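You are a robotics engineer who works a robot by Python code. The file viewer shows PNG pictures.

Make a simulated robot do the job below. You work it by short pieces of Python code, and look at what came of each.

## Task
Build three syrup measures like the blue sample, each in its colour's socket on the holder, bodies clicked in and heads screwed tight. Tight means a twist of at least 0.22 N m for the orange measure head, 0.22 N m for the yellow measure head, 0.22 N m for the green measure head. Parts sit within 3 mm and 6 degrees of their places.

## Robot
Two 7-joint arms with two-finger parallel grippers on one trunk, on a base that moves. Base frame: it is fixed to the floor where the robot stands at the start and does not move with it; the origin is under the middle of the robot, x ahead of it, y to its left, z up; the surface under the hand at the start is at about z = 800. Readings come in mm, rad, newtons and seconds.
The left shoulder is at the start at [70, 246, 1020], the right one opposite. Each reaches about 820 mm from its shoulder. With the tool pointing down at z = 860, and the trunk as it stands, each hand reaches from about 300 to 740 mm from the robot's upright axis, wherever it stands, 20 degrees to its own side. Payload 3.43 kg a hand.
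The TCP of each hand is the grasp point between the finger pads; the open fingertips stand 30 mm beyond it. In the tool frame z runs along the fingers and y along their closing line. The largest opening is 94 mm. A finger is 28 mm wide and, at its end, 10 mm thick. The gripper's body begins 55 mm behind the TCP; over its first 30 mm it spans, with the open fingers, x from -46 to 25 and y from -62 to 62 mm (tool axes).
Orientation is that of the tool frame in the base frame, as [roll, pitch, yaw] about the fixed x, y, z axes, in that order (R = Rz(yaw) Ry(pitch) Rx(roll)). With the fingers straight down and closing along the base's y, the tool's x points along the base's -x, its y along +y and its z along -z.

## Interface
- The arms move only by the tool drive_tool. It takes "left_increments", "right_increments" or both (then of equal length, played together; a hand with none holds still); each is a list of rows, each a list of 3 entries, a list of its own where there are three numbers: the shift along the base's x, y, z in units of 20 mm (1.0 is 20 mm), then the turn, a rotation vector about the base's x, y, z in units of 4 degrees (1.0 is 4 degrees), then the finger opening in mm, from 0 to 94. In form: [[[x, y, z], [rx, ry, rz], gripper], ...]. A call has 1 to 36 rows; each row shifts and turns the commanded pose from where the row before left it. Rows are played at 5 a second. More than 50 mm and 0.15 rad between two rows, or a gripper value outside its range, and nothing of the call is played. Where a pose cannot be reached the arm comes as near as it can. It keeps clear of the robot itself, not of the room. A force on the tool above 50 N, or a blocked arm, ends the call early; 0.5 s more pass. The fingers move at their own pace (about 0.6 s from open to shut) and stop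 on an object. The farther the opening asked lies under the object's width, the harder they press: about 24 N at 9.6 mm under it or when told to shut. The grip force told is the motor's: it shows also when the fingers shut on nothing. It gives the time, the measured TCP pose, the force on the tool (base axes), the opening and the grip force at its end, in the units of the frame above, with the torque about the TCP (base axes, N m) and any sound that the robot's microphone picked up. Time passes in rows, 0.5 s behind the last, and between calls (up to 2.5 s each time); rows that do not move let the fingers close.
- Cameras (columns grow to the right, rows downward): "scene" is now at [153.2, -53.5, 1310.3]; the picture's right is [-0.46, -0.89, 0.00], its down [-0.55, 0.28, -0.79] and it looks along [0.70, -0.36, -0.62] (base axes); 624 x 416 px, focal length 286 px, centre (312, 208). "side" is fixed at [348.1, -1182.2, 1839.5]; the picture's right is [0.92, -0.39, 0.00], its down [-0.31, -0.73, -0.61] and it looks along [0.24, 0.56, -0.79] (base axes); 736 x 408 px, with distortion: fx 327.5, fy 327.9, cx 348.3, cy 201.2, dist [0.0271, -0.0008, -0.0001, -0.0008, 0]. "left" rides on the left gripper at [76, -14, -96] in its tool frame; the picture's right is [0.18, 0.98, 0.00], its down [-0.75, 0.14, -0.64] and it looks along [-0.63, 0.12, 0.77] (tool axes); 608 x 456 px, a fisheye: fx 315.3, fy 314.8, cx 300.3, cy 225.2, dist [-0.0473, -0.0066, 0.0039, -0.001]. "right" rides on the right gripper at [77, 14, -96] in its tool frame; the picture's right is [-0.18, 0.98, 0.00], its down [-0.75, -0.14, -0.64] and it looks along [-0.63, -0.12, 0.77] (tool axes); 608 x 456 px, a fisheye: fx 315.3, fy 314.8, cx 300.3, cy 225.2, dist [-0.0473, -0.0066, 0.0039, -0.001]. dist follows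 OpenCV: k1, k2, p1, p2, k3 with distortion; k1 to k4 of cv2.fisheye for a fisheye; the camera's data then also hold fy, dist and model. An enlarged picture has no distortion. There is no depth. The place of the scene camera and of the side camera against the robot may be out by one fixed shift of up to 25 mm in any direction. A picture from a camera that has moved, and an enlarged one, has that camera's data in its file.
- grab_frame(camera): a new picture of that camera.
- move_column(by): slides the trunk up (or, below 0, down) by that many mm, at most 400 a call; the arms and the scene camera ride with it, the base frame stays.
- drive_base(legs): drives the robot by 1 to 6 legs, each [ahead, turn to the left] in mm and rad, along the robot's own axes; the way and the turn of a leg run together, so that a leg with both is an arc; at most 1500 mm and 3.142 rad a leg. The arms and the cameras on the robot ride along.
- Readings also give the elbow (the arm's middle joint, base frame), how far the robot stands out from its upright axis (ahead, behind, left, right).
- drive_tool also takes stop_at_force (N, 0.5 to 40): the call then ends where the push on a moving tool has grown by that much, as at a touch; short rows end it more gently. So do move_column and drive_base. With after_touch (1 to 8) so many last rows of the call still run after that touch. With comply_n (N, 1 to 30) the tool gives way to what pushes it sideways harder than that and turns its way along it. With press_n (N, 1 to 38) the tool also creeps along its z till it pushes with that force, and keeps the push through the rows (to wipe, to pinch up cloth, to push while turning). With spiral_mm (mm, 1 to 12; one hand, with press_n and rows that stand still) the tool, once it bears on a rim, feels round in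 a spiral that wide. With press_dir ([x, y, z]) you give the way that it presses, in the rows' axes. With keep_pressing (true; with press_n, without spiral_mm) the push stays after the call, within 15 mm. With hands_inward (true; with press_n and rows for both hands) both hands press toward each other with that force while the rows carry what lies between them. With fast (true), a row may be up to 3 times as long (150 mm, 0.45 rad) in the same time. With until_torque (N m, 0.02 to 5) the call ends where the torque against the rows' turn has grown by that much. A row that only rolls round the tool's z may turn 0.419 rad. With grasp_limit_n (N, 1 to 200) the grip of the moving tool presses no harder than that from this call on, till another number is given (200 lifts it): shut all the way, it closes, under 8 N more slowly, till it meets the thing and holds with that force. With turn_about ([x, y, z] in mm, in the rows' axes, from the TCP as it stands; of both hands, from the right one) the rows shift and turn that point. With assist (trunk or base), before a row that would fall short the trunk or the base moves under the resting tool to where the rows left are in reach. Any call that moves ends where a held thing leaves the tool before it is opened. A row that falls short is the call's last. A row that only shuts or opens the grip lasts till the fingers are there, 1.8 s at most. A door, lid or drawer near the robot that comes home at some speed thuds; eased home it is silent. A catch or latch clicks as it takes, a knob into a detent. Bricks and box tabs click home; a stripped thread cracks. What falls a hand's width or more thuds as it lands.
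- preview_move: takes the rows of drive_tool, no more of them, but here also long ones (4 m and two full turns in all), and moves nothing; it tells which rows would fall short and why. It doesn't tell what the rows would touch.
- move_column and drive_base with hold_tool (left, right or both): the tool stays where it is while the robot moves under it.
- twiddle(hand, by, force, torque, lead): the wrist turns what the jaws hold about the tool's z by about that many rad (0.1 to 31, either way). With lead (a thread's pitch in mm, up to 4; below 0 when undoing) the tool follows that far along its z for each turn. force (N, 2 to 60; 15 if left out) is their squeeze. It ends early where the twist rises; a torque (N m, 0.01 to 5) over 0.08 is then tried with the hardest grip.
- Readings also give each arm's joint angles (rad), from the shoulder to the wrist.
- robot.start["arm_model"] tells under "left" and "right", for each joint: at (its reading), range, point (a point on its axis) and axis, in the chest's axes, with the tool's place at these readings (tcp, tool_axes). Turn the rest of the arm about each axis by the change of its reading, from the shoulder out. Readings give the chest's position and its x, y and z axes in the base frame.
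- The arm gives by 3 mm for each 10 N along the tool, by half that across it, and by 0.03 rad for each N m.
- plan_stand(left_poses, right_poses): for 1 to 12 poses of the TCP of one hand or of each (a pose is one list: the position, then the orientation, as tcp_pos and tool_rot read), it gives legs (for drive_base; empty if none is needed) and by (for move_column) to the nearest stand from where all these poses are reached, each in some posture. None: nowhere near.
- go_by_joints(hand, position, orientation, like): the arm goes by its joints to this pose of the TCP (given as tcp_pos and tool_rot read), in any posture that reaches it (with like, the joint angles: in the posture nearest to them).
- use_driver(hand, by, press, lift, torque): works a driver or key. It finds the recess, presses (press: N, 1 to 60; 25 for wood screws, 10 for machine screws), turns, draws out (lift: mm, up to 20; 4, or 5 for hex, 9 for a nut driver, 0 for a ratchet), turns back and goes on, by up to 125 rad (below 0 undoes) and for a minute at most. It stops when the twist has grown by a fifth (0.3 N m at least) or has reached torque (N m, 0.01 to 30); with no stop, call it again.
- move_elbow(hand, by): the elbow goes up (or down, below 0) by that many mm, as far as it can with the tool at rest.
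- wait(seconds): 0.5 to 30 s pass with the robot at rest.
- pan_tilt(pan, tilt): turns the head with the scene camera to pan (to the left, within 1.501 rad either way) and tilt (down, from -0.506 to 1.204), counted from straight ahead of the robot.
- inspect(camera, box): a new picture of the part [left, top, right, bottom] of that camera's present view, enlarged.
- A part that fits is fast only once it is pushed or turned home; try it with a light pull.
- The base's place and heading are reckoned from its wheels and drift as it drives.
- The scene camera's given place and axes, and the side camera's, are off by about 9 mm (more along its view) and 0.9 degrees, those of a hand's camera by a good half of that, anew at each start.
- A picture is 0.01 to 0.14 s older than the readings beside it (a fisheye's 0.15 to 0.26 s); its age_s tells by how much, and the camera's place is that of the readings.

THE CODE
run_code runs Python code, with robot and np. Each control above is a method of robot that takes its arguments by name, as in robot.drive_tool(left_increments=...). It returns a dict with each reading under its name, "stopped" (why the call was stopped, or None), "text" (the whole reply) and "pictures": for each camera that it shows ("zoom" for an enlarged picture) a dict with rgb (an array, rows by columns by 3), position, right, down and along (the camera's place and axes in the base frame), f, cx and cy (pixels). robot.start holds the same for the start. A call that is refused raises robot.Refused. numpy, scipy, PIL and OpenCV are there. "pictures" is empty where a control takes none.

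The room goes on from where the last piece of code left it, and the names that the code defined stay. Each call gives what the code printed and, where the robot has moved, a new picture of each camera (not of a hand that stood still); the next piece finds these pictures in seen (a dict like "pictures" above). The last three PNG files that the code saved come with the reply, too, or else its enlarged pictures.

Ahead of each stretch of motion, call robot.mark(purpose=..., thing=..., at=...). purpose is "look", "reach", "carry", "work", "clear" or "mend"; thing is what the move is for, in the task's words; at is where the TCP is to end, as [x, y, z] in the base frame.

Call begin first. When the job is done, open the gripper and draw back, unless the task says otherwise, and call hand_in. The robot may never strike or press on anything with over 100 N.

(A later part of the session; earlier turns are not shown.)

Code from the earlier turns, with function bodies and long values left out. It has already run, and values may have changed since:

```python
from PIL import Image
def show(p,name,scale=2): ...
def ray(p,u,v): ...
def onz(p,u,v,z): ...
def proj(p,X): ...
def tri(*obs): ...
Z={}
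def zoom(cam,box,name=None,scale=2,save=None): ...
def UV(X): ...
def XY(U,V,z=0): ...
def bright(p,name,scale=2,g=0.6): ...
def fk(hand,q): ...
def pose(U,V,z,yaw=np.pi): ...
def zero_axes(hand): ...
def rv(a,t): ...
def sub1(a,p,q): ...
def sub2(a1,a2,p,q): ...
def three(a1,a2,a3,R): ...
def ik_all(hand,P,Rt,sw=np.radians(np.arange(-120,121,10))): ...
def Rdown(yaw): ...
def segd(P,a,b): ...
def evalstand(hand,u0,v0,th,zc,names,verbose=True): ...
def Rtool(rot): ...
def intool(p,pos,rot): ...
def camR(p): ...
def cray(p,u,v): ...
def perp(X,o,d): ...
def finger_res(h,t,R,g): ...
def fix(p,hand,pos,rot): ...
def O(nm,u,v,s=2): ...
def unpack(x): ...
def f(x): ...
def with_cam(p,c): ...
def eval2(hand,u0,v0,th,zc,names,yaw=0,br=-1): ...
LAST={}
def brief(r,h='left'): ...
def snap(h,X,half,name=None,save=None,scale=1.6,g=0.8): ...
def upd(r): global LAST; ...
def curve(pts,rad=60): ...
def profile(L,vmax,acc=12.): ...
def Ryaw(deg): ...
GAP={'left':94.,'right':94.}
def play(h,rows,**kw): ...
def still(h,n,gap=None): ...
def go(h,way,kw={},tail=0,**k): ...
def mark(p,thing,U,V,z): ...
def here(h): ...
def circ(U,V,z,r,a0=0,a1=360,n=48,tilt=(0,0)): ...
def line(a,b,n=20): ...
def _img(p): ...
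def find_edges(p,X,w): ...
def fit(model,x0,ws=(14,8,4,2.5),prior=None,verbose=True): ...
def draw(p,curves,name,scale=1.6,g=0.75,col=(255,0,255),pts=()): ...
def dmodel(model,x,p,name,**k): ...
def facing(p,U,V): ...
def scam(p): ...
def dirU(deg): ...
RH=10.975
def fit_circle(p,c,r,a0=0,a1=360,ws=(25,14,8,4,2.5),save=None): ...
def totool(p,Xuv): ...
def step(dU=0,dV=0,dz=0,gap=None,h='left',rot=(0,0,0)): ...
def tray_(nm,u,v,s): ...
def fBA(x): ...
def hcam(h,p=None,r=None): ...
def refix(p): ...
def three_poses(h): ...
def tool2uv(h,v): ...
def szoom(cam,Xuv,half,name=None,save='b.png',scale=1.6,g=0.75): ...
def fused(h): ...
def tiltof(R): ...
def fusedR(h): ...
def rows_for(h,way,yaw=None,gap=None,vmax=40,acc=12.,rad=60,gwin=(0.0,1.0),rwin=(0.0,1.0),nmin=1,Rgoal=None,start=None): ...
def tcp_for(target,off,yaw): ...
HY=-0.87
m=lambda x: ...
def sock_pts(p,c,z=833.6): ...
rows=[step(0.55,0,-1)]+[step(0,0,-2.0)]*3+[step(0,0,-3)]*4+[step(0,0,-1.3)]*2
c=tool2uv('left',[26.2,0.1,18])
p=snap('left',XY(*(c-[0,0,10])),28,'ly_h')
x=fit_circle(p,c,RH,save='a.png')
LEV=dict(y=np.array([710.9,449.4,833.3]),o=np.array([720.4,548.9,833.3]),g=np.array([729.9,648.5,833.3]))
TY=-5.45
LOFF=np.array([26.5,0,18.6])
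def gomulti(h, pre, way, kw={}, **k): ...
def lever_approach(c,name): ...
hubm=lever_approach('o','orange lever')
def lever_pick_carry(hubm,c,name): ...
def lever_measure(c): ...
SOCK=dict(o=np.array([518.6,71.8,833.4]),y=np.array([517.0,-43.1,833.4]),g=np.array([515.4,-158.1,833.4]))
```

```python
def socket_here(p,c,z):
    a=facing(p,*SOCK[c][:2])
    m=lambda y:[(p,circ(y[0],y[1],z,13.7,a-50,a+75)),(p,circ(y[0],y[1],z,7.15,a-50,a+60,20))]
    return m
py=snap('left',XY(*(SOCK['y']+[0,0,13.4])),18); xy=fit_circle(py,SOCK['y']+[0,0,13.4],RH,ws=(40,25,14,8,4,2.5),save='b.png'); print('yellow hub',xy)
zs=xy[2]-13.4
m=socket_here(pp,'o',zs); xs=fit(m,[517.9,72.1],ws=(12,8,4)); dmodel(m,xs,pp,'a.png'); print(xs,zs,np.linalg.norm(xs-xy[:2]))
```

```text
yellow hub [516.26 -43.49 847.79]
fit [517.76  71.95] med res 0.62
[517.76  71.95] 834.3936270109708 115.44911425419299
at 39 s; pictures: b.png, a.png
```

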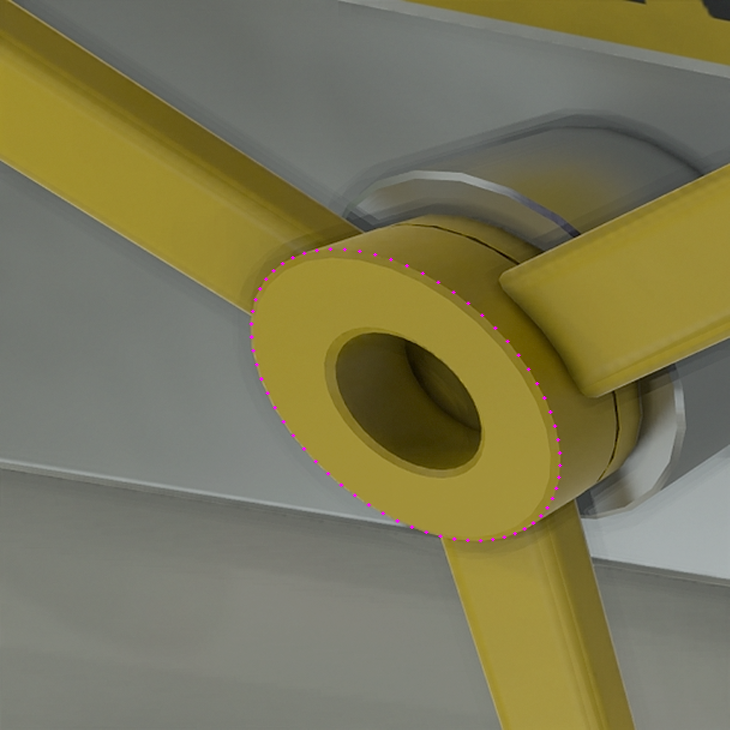

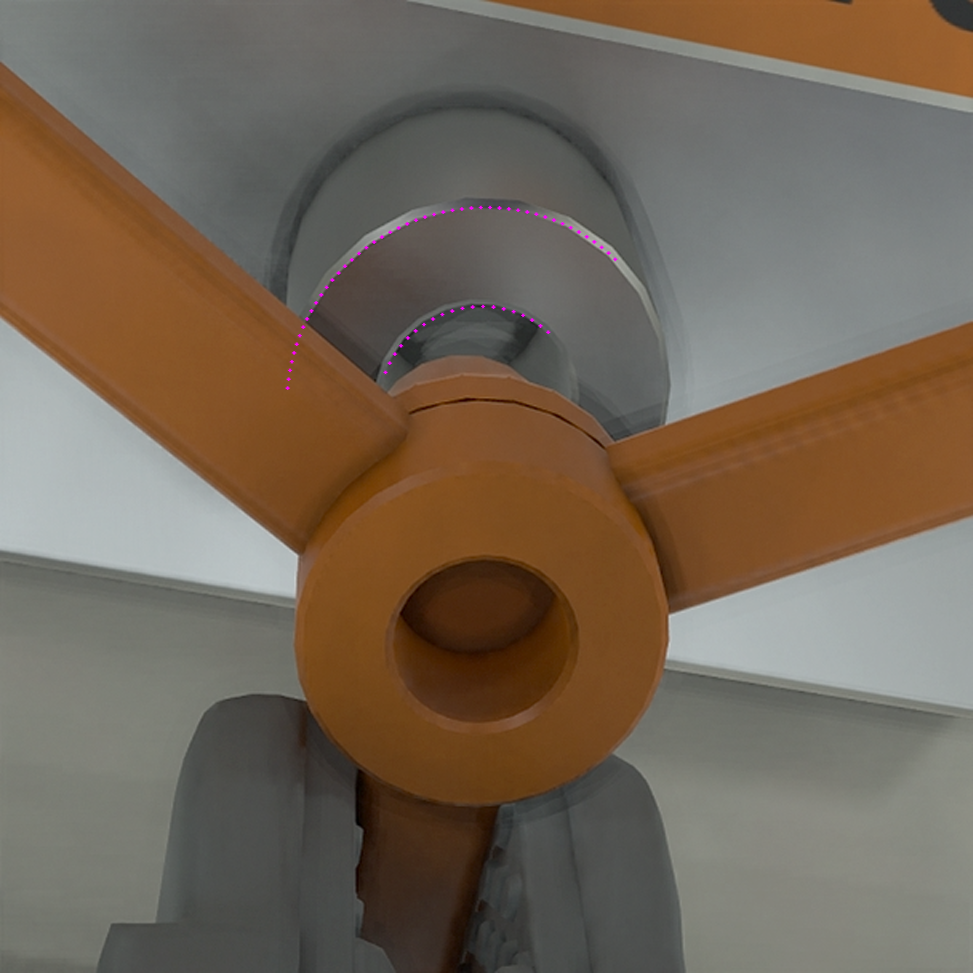

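```python
def lever_insert(d,name):
    mark('carry',name,*(here('left')+d))
    tot=-d[2]+0.5
    rows=[step(d[0]*0.6,d[1]*0.6,-1.2),step(d[0]*0.4,d[1]*0.4,-1.8)]+[step(0,0,-2.0)]*3+[step(0,0,-(tot-9-2.6)/4)]*4+[step(0,0,-1.3)]*2
    play('left',rows,stop_at_force=5)
    c=tool2uv('left',[26.2,0.1,18.2]); p=snap('left',XY(*(c-[0,0,10])),28); x=fit_circle(p,c,RH,save='a.png'); print(x,totool(p,x))
lever_insert(np.array([-0.8,1.3,-22.6]),'orange lever into its socket')
szoom('side',SOCK['o']+[0,0,15],70,save='c.png',scale=1.2);
```

```text
stopped: None | t 41.8 | UV [545.47  71.88 866.2 ] rot [3.138, -0.002, 2.779] F [0.3, 0.0, 1.6] T [0.03, 0.08, -0.04] gap 9.2 grip 23.9 q [1.967, 0.838, 0.972, 2.335, -1.182, -1.398, 2.159] chest 1117.4
    ["left joints allow a turn about the tool's z of: [5.236, -0.873]"]
[519.46  72.54 848.35] [25.97  0.08 17.9 ]
at 42 s; pictures: scene, left, side, a.png, c.png
```

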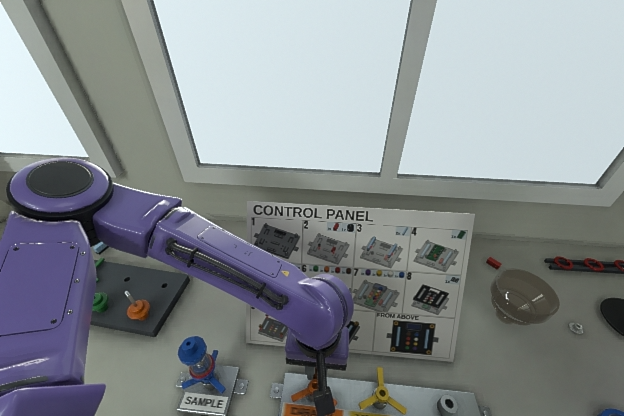

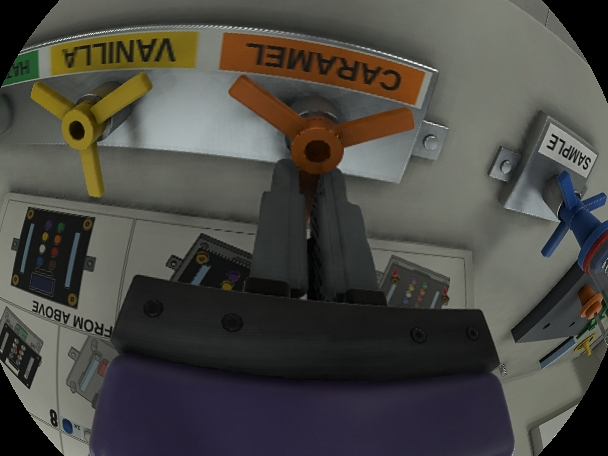

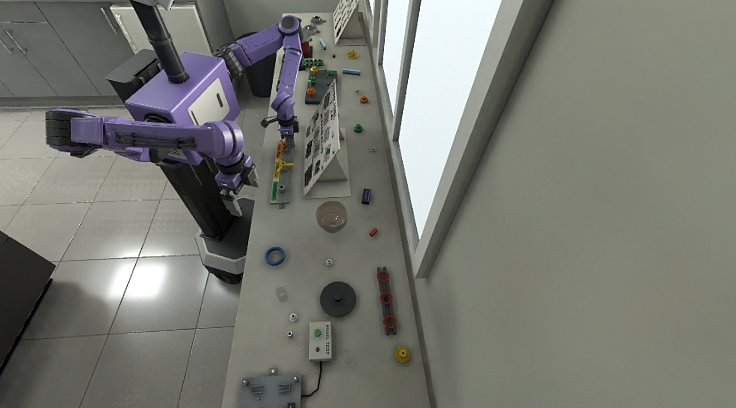

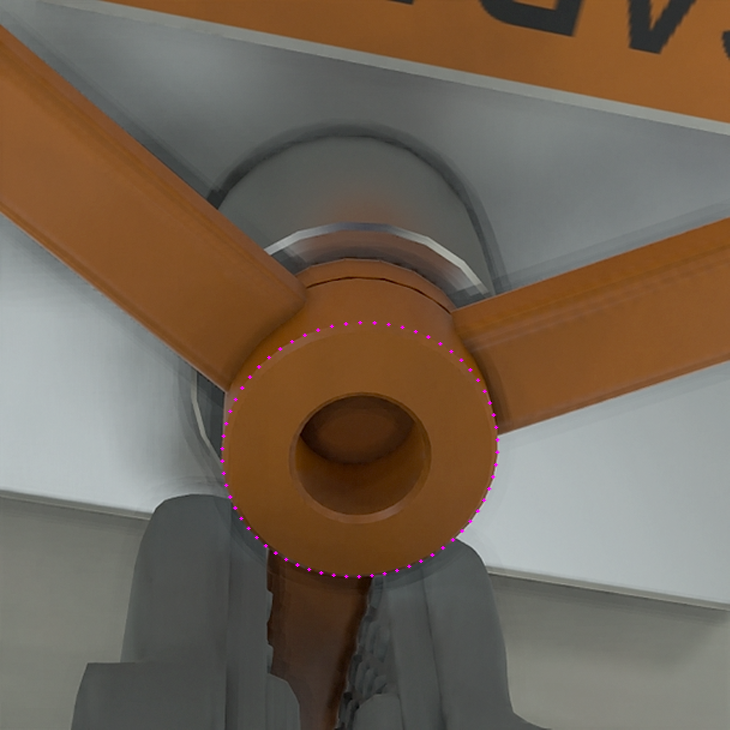

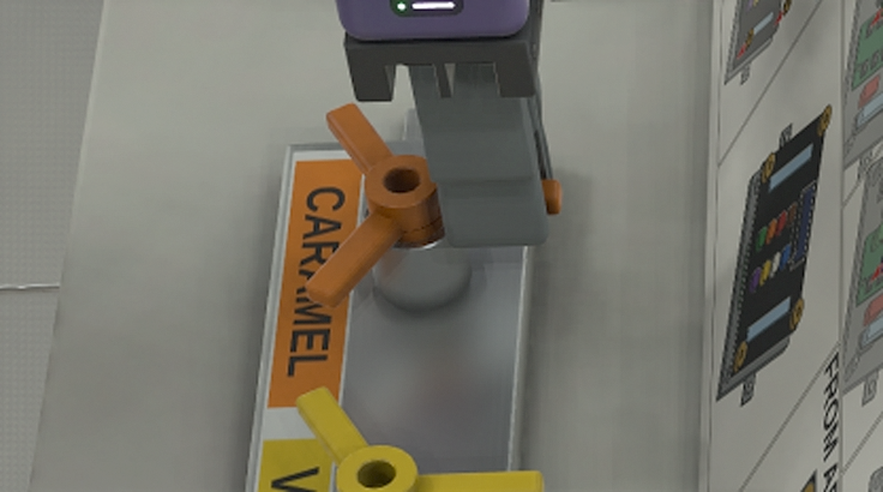

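```python
snap('left',XY(521,268,880),60,'sample_a')
hubm=lever_approach('g','green lever')
assert np.linalg.norm(hubm-LEV['g'])<4
print(UV(LAST['left_elbow']))
```

```text
stopped: None | t 43.5 | UV [544.13  73.53 901.1 ] rot [3.138, -0.002, 2.779] F [0.7, 0.0, 0.3] T [0.0, 0.02, 0.03] gap 22.0 grip 0.0 q [2.044, 0.869, 1.019, 2.358, -1.054, -1.47, 2.155] chest 1119.1
    ["left joints allow a turn about the tool's z of: [5.411, -2.443]"]
stopped: None | t 48.1 | UV [754.89 645.19 879.7 ] rot [-3.139, 0.005, 2.711] F [-0.1, -0.1, 0.4] T [0.02, -0.02, 0.01] gap 24.0 grip 0.1 q [2.492, 1.63, 0.559, 0.974, -1.007, -1.766, 0.188] chest 1119.2
    ["left joints allow a turn about the tool's z of: [3.142, -2.793]"]
[729.65 648.09 834.91] [25.62  0.78 44.66]
[ 438.81  526.16 1103.1 ]
at 48 s; pictures: scene, left, side, a.png
```

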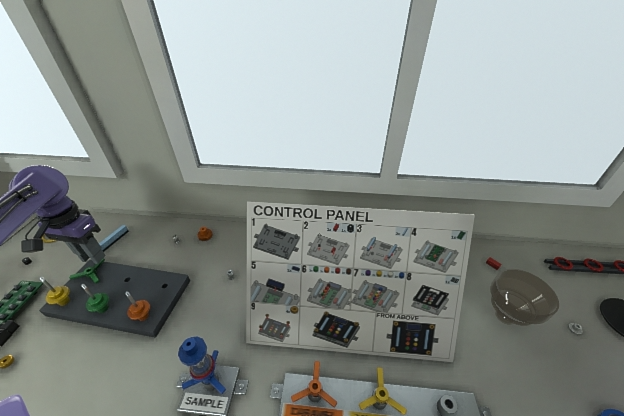

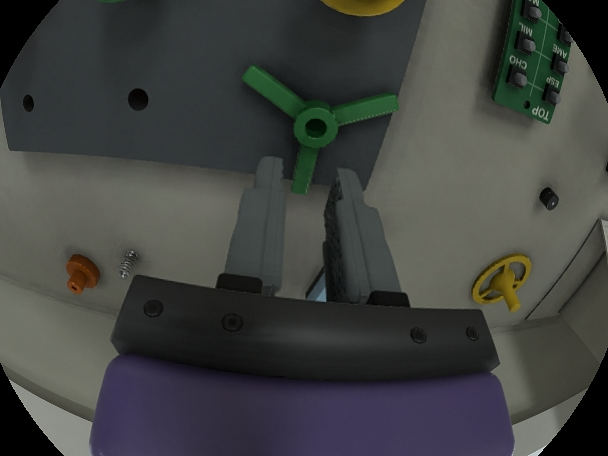

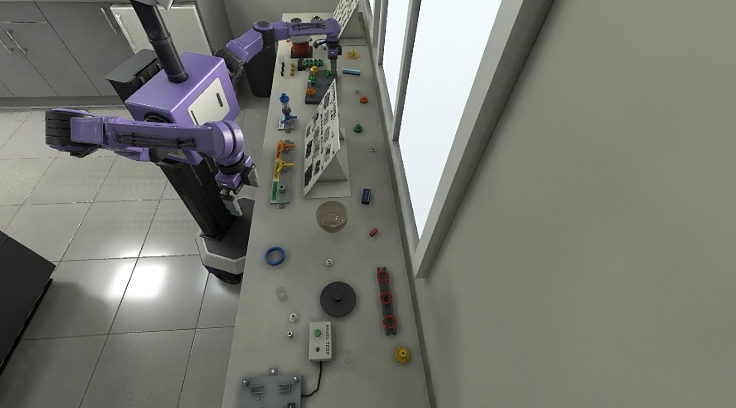

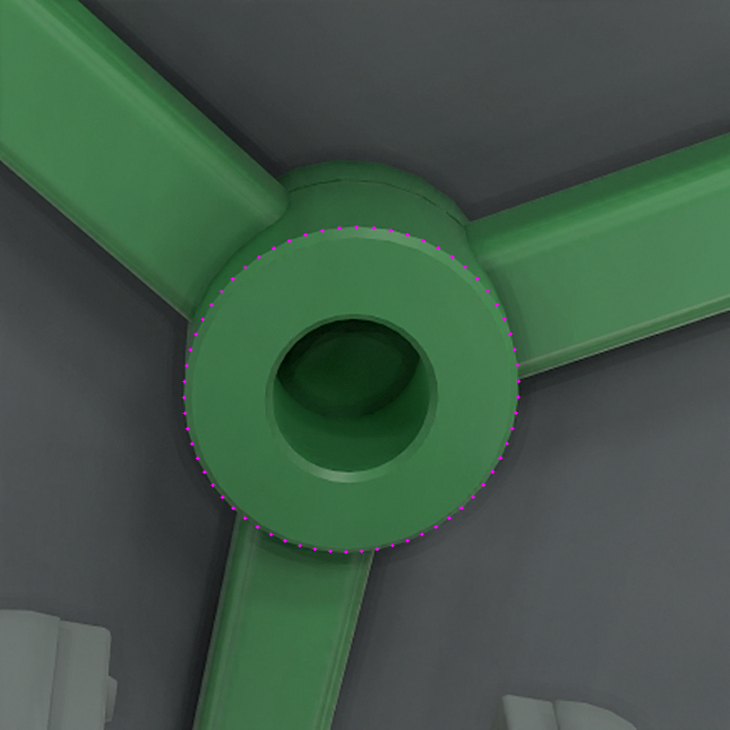

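```python
SOCK=dict(o=np.array([518.3,71.9,834.0]),y=np.array([516.7,-43.1,834.0]),g=np.array([515.1,-158.1,834.0]))
hubt=lever_pick_carry(hubm,'g','green lever')
for P,R in fused('left'): print(UV(P),tiltof(R))
py=snap('left',XY(*(SOCK['y']+[0,0,13.4])),18); xy=fit_circle(py,SOCK['y']+[0,0,13.4],RH,ws=(40,25,14,8,4,2.5)); print('yellow hub',xy)
zs=xy[2]-13.4
def socket_here(p,c,z):
    a=facing(p,*SOCK[c][:2])
    return lambda y:[(p,circ(y[0],y[1],z,13.42,a-70,a+45)),(p,circ(y[0],y[1],z,7.3,a-60,a+45,20)),(p,circ(y[0],y[1],z-0.5,13.92,a-70,a+45))]
m=socket_here(pp,'g',zs); xs=fit(m,xy[:2]+[-1.6,-115],ws=(10,6,3)); dmodel(m,xs,pp,'a.png'); print(xs,zs,np.linalg.norm(xs-xy[:2]),UV(LAST['left_elbow']))
```

```text
stopped: None | t 50.0 | UV [757.71 645.03 853.7 ] rot [-3.139, 0.003, 2.708] F [0.8, -0.4, -0.9] T [0.06, 0.0, -0.01] gap 9.2 grip 24.0 q [2.416, 1.562, 0.443, 0.935, -0.911, -1.607, 0.096] chest 1119.2
    ["left joints allow a turn about the tool's z of: [2.967, -2.793]"]
stopped: None | t 51.7 | UV [757.81 645.92 875.5 ] rot [-3.139, 0.003, 2.708] F [0.2, 0.0, 1.0] T [-0.02, 0.0, 0.0] gap 9.1 grip 24.5 q [2.48, 1.604, 0.518, 0.956, -0.974, -1.728, 0.162] chest 1119.2
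    ["left joints allow a turn about the tool's z of: [3.142, -2.793]"]
stopped: None | t 57.6 | UV [ 541.36 -160.94  888.9 ] rot [3.14, 0.001, 2.774] F [0.3, 0.1, 0.4] T [0.01, 0.03, 0.02] gap 9.2 grip 24.0 q [1.878, 0.045, 1.157, 1.592, -0.848, -1.403, 2.155] chest 1119.3
    ["left joints allow a turn about the tool's z of: [5.585, -1.222]"]
hub [ 514.03 -160.03  869.28] [27.36  0.2  19.6 ]
[ 541.36 -160.94  888.9 ] [ 0.06  0.09 -1.43]
[ 540.84 -160.23  889.43] [-0.01  0.26 -1.37]
[ 539.93 -160.11  888.45] [ 0.04  0.1  -1.39]
yellow hub [518.05 -43.9  846.37]
fit [ 516.2  -158.63] med res 0.31
[ 516.2  -158.63] 832.9659104129199 114.74015990460742 [ 577.55  154.25 1195.  ]
at 58 s; pictures: scene, left, side, a.png
```

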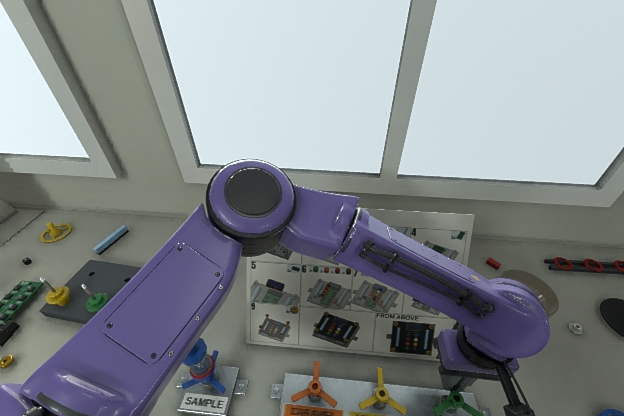

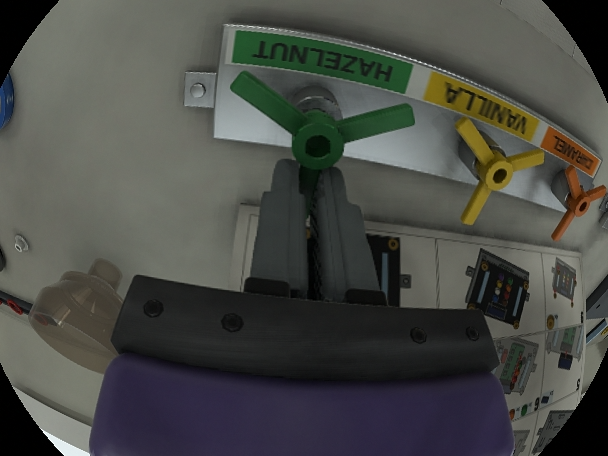

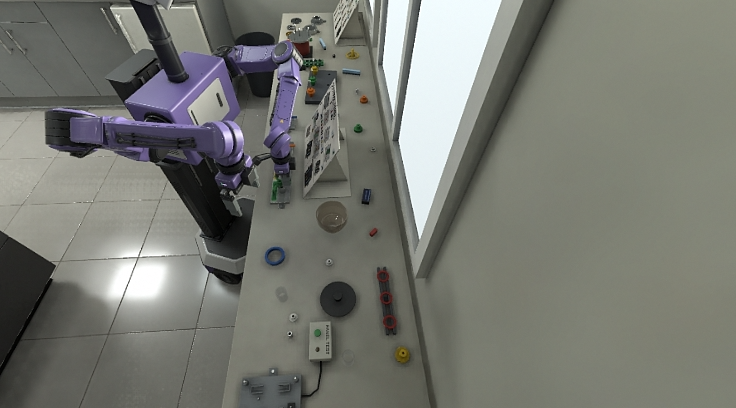

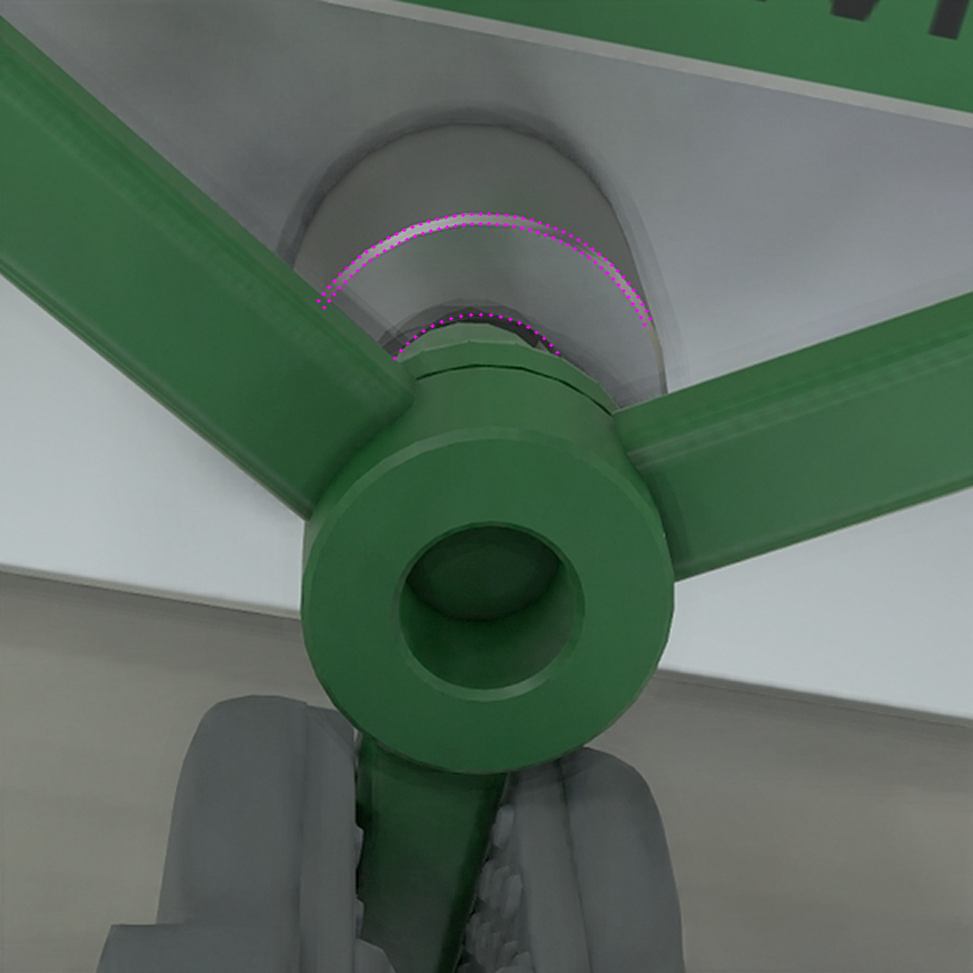

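```python
lever_insert(np.array([2.2,1.35,-23.1]),'green lever into its socket')
szoom('side',SOCK['g']+[0,0,15],70,save='c.png',scale=1.2);
```

```text
stopped: None | t 60.0 | UV [ 542.95 -157.93  868.2 ] rot [3.141, -0.001, 2.774] F [-0.9, -1.1, 1.9] T [0.0, 0.02, 0.01] gap 9.2 grip 24.1 q [1.848, 0.035, 1.124, 1.581, -0.887, -1.356, 2.136] chest 1119.4
    ["left joints allow a turn about the tool's z of: [5.585, -1.222]"]
[ 515.6  -157.05  848.57] [27.34  0.19 19.66]
at 60 s; pictures: scene, left, side, a.png, c.png
```

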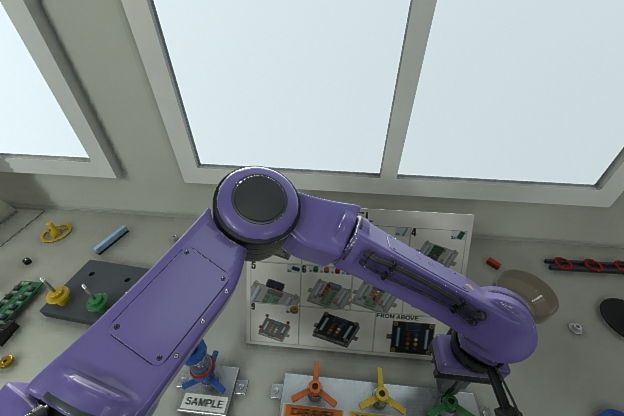

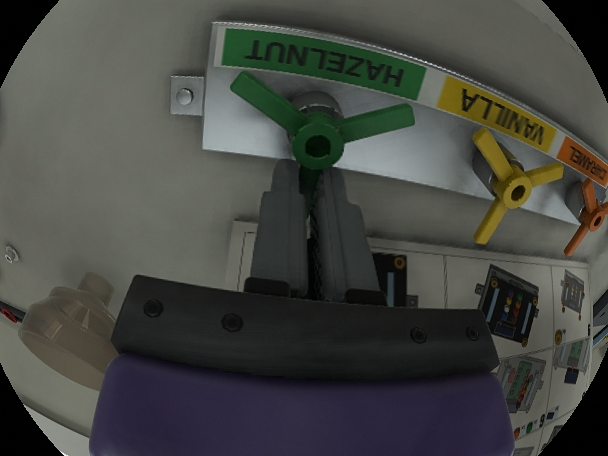

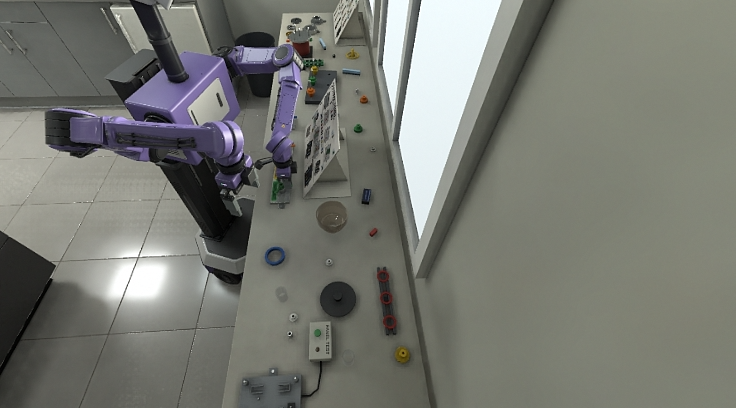

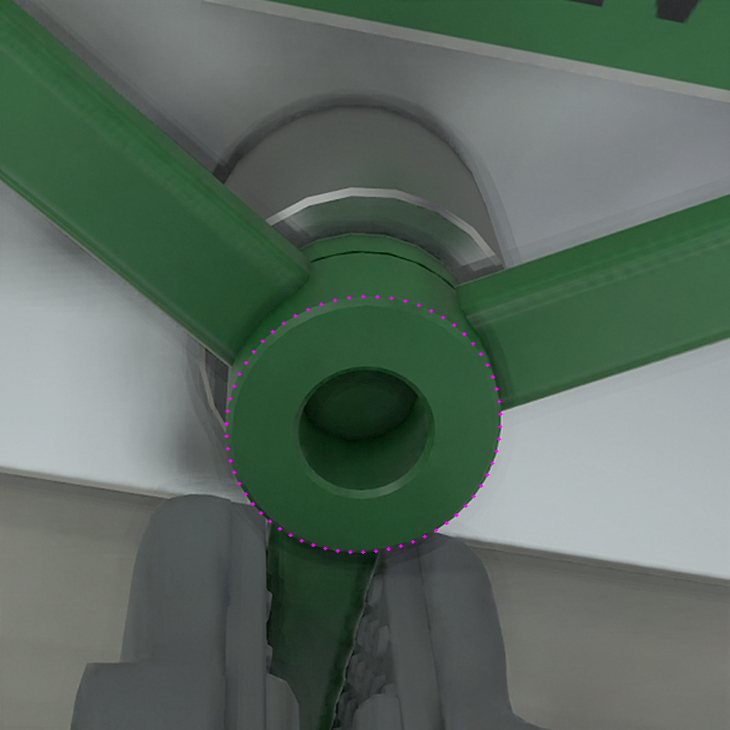

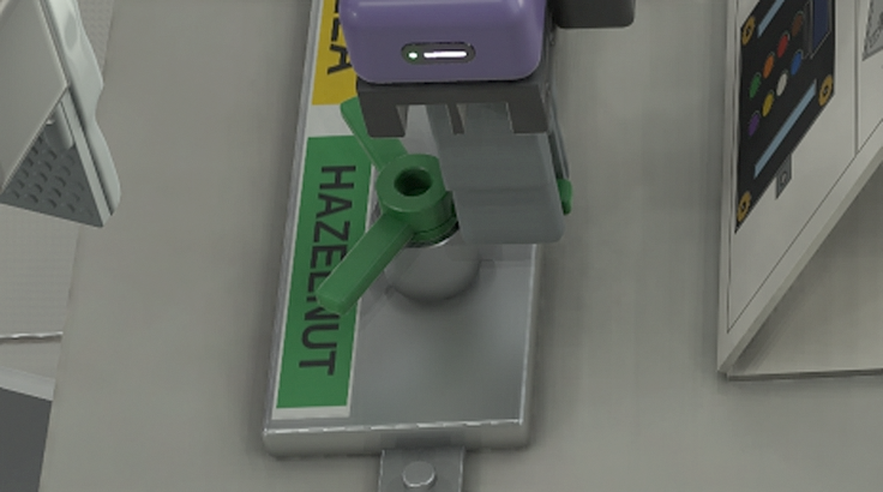

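```python
P=here('left')
mark('clear','green lever in its socket',*(P+[0,0,30]))
play('left',still('left',1,22)+[step(0,0,4,22),step(0,0,12,22),step(0,0,20,22)])
mark('reach','orange measure body',636,457,880)
go('left',[(P[0]+5,P[1]+10,985),(600,190,1005),(636,450,1000),(636,457,945)],yaw=HY,gap=44,vmax=45,rad=70)
print(UV(LAST['left_elbow']))
snap('left',XY(636,457,865),45,'bo_a','a.png'); snap('left',XY(645.5,556.5,865),45,'bg_a','b.png'); snap('left',XY(655,656,865),45,'by_a')
snap('left',XY(521,268,890),70,'sample_b','c.png');
```

```text
stopped: None | t 61.6 | UV [ 542.54 -157.97  901.3 ] rot [3.141, -0.001, 2.785] F [-0.2, -0.3, -0.3] T [-0.04, 0.02, 0.03] gap 21.8 grip 0.0 q [1.902, 0.059, 1.169, 1.6, -0.82, -1.422, 2.161] chest 1118.8
    ["left joints allow a turn about the tool's z of: [5.76, -1.222]"]
stopped: None | t 66.2 | UV [637.04 456.52 945.9 ] rot [-3.14, 0.006, 2.784] F [0.3, 0.3, 0.0] T [-0.02, 0.05, 0.03] gap 44.0 grip 0.0 q [2.276, 2.122, 1.159, 2.082, -0.826, -2.466, 1.302] chest 1119.6
    ["left joints allow a turn about the tool's z of: [4.538, -1.92]"]
[ 327.92  539.36 1028.8 ]
at 66 s; pictures: scene, left, side, a.png, b.png, c.png
```

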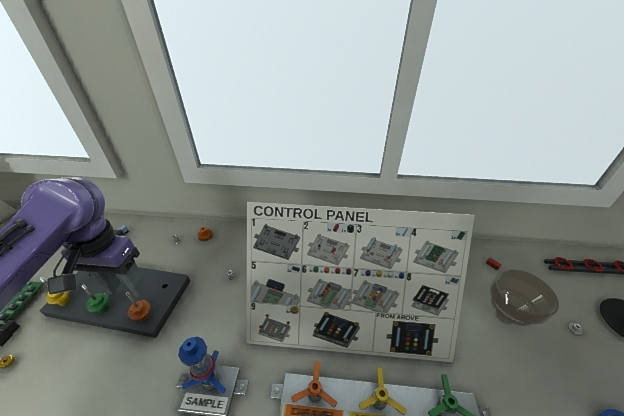

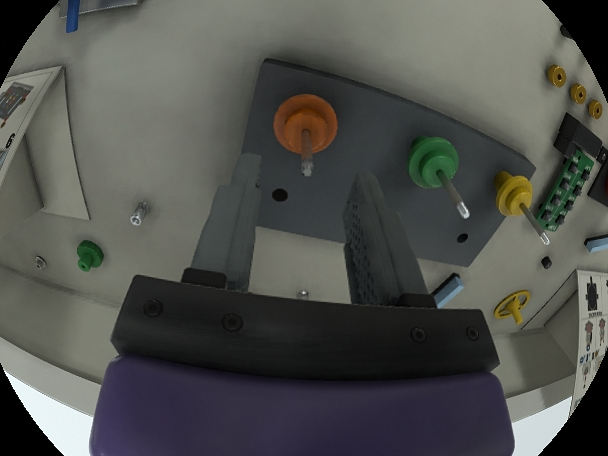

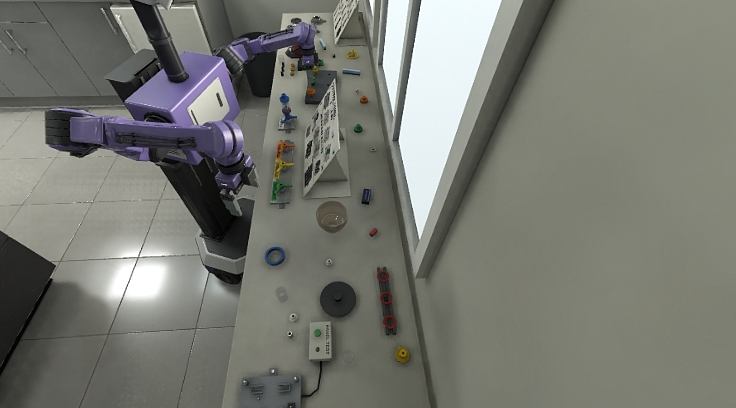

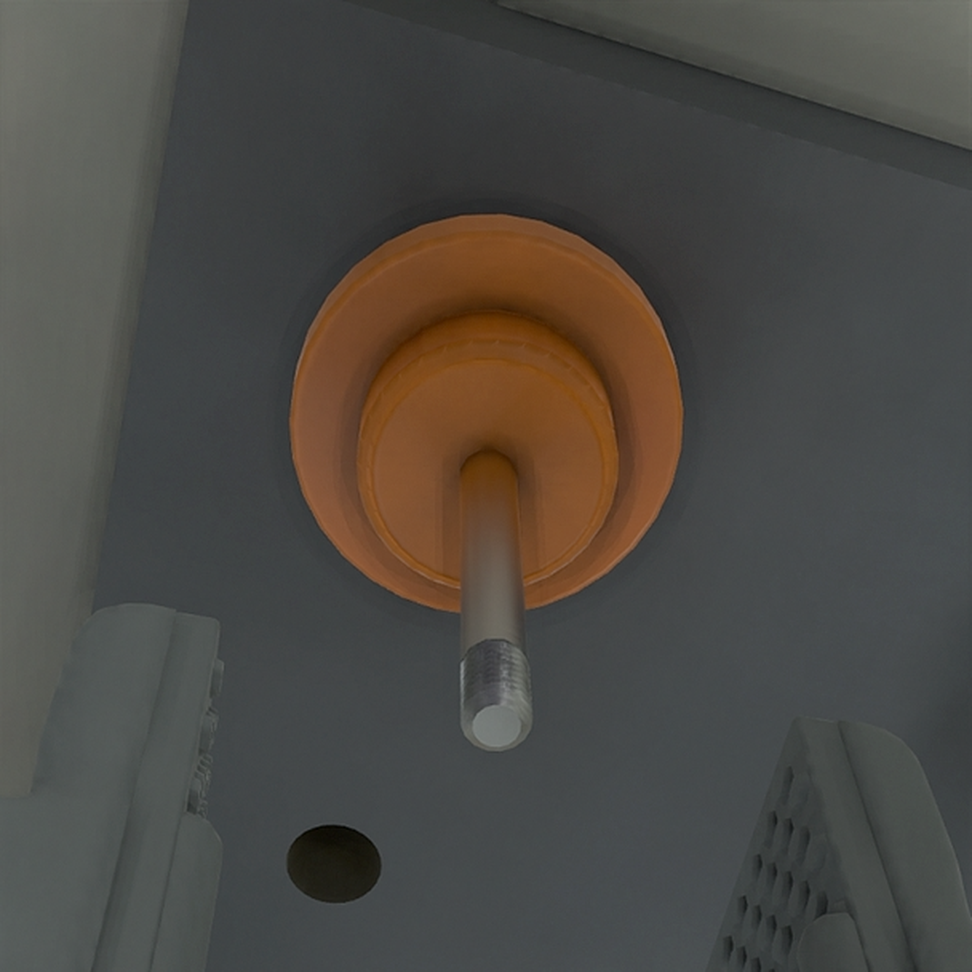

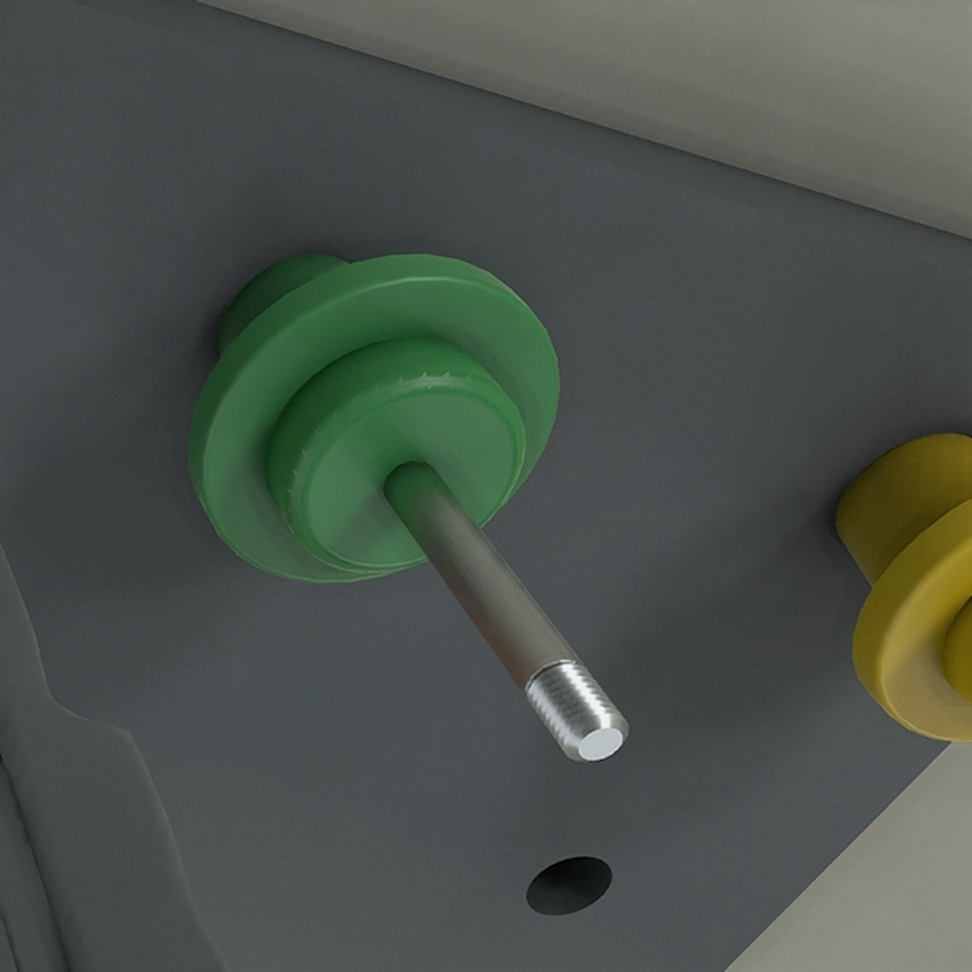

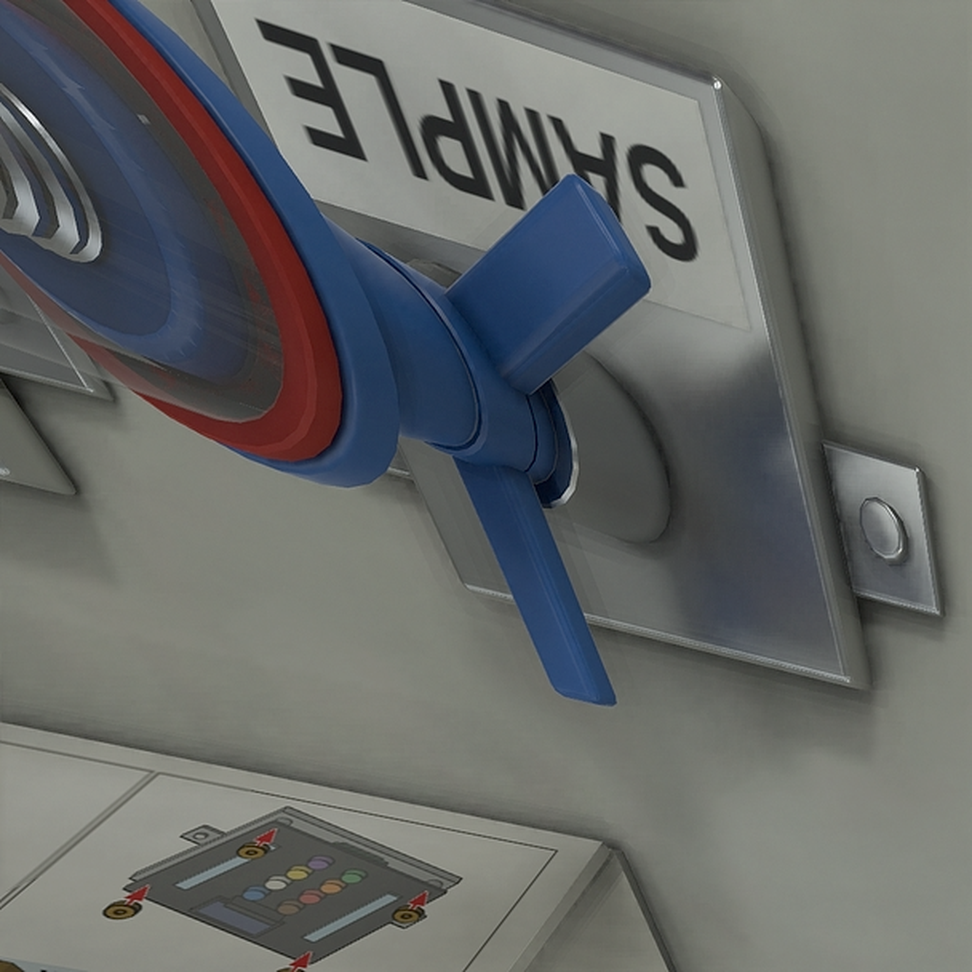

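```python
PB=[Z['bo_a'],Z['bg_a'],Z['by_a']]
t0=UV(onz(PB[0],496/1.6,726/1.6,909)); t1=UV(onz(PB[1],600/1.6,743/1.6,909)); cam=UV(PB[0]['position']); k=100/np.linalg.norm(t1-t0); t0=cam+(t0-cam)*k; print(t0,cam+(t1-cam)*k)
def zc(p,u,v,U,V,r):
    # height at which the ray meets the near side of a vertical cylinder
    o,d=ray(p,u,v); o=UV(o); d=UV(d); a=d[0]**2+d[1]**2; b=(o[0]-U)*d[0]+(o[1]-V)*d[1]; c=(o[0]-U)**2+(o[1]-V)**2-r*r
    t=(-b-np.sqrt(max(b*b-a*c,0)))/a; return o[2]+t*d[2]
def bodym(x):
    U,V,yw,zf,rf,tf,rb,zt,rt=x; out=[]
    for i,p in enumerate(PB):
        u=U-100*i*np.sin(np.radians(yw)); v=V+100*i*np.cos(np.radians(yw)); a=facing(p,u,v)
        out+=[(p,circ(u,v,zf-tf,rf,a-60,a+60,30) if i==0 else circ(u,v,zf-tf,rf,a+30,a+75,12)),(p,circ(u,v,zf,rf,a+95,a+135,12)),(p,circ(u,v,zf,rf,a-135,a-95,12)),(p,circ(u,v,zf,rb,a-60,a+60,30)),(p,circ(u,v,zt,rt,n=20))]
    return out
x=fit(bodym,[t0[0],t0[1],-5.45,848.5,21,5,13.5,t0[2],2],ws=(20,12,8,4,2.5)); XB=x
Image.fromarray(np.hstack([dmodel(bodym,x,p,None,scale=1.0) for p in PB])).save('a.png')
u=x[0]-100*np.sin(np.radians(x[2])); v=x[1]+100*np.cos(np.radians(x[2]))
print('rod foot',zc(PB[1],398/1.6,464/1.6,u,v,3),'thread start',zc(PB[1],545/1.6,666/1.6,u,v,3),'stem foot',[zc(PB[1],262/1.6,270/1.6,u,v,r) for r in (9,10,11)])
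```

```text
[631.47 456.84 910.73] [640.85 556.4  910.73]
fit [631.31 456.86  -5.47 850.86  20.87   5.57  13.07 910.98   1.96] med res 0.28
rod foot 861.1457938991354 thread start 901.2400221803362 stem foot [np.float64(817.561209955467), np.float64(819.2369376779253), np.float64(820.9113706391031)]
at 66 s; pictures: a.png
```

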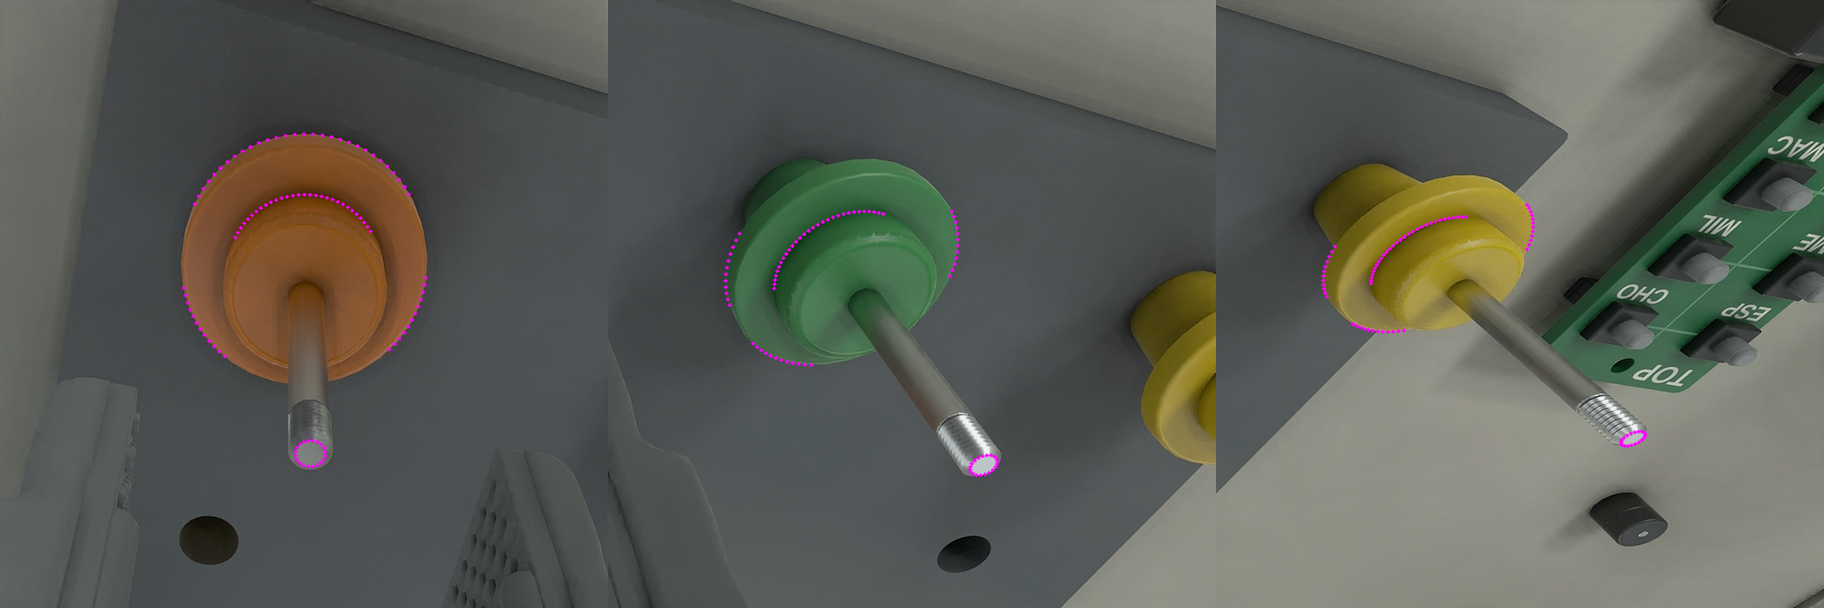

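```python
def body_model(p,held=False):
    def m(x):
        u,v,zf=x[:3]; tl=(x[3],x[4]) if len(x)>3 else (0,0); a=facing(p,u,v)
        def C(dz,r,a0=0,a1=360,n=30): return (p,circ(u+tl[0]*dz,v+tl[1]*dz,zf+dz,r,a0,a1,n,tilt=tl))
        if held: return [C(-5.57,20.87,a-55,a+55,40),C(0,13.07,a-45,a+45,20),C(60.12,1.96,n=24)]
        return [C(-5.57,20.87,a-60,a+60,40),C(0,20.87,a+95,a+135,14),C(0,20.87,a-135,a-95,14),C(0,13.07,a-60,a+60,20),C(60.12,1.96,n=24)]
    return m
BOD=dict(o=np.array([631.3,456.9,850.9]),g=np.array([640.8,556.4,850.9]),y=np.array([650.4,656.0,850.9]))
def body_grip(b):
    g=tcp_for(b,[0,0,31.3],HY)
    rows=rows_for('left',[g+[0,0,30],g],gap=34,vmax=16,acc=7,rad=20,yaw=HY)+still('left',3,0)
    play('left',rows)
    c=tool2uv('left',[0,0,31.3]); p=snap('left',XY(*(c+[0,0,24])),44); m=body_model(p,True); x=fit(m,c,ws=(20,12,6,3)); dmodel(m,x,p,'a.png'); print(totool(p,x)); return x
mark('reach','orange measure body',*(BOD['o']+[0,0,31.3]))
x=body_grip(BOD['o']); print(UV(LAST['left_elbow']))
```

```text
stopped: None | t 68.6 | UV [630.19 455.46 883.3 ] rot [-3.139, -0.002, 2.783] F [0.1, -0.3, 2.9] T [-0.01, 0.01, -0.01] gap 26.1 grip 24.2 q [2.379, 2.244, 0.96, 2.084, -1.075, -2.356, 1.161] chest 1118.9
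    ["left joints allow a turn about the tool's z of: [4.363, -1.92]"]
fit [630.11 455.43 851.92] med res 0.42
[ 0.02  0.06 31.38]
[311.99 525.39 990.9 ]
at 69 s; pictures: scene, left, side, a.png
```

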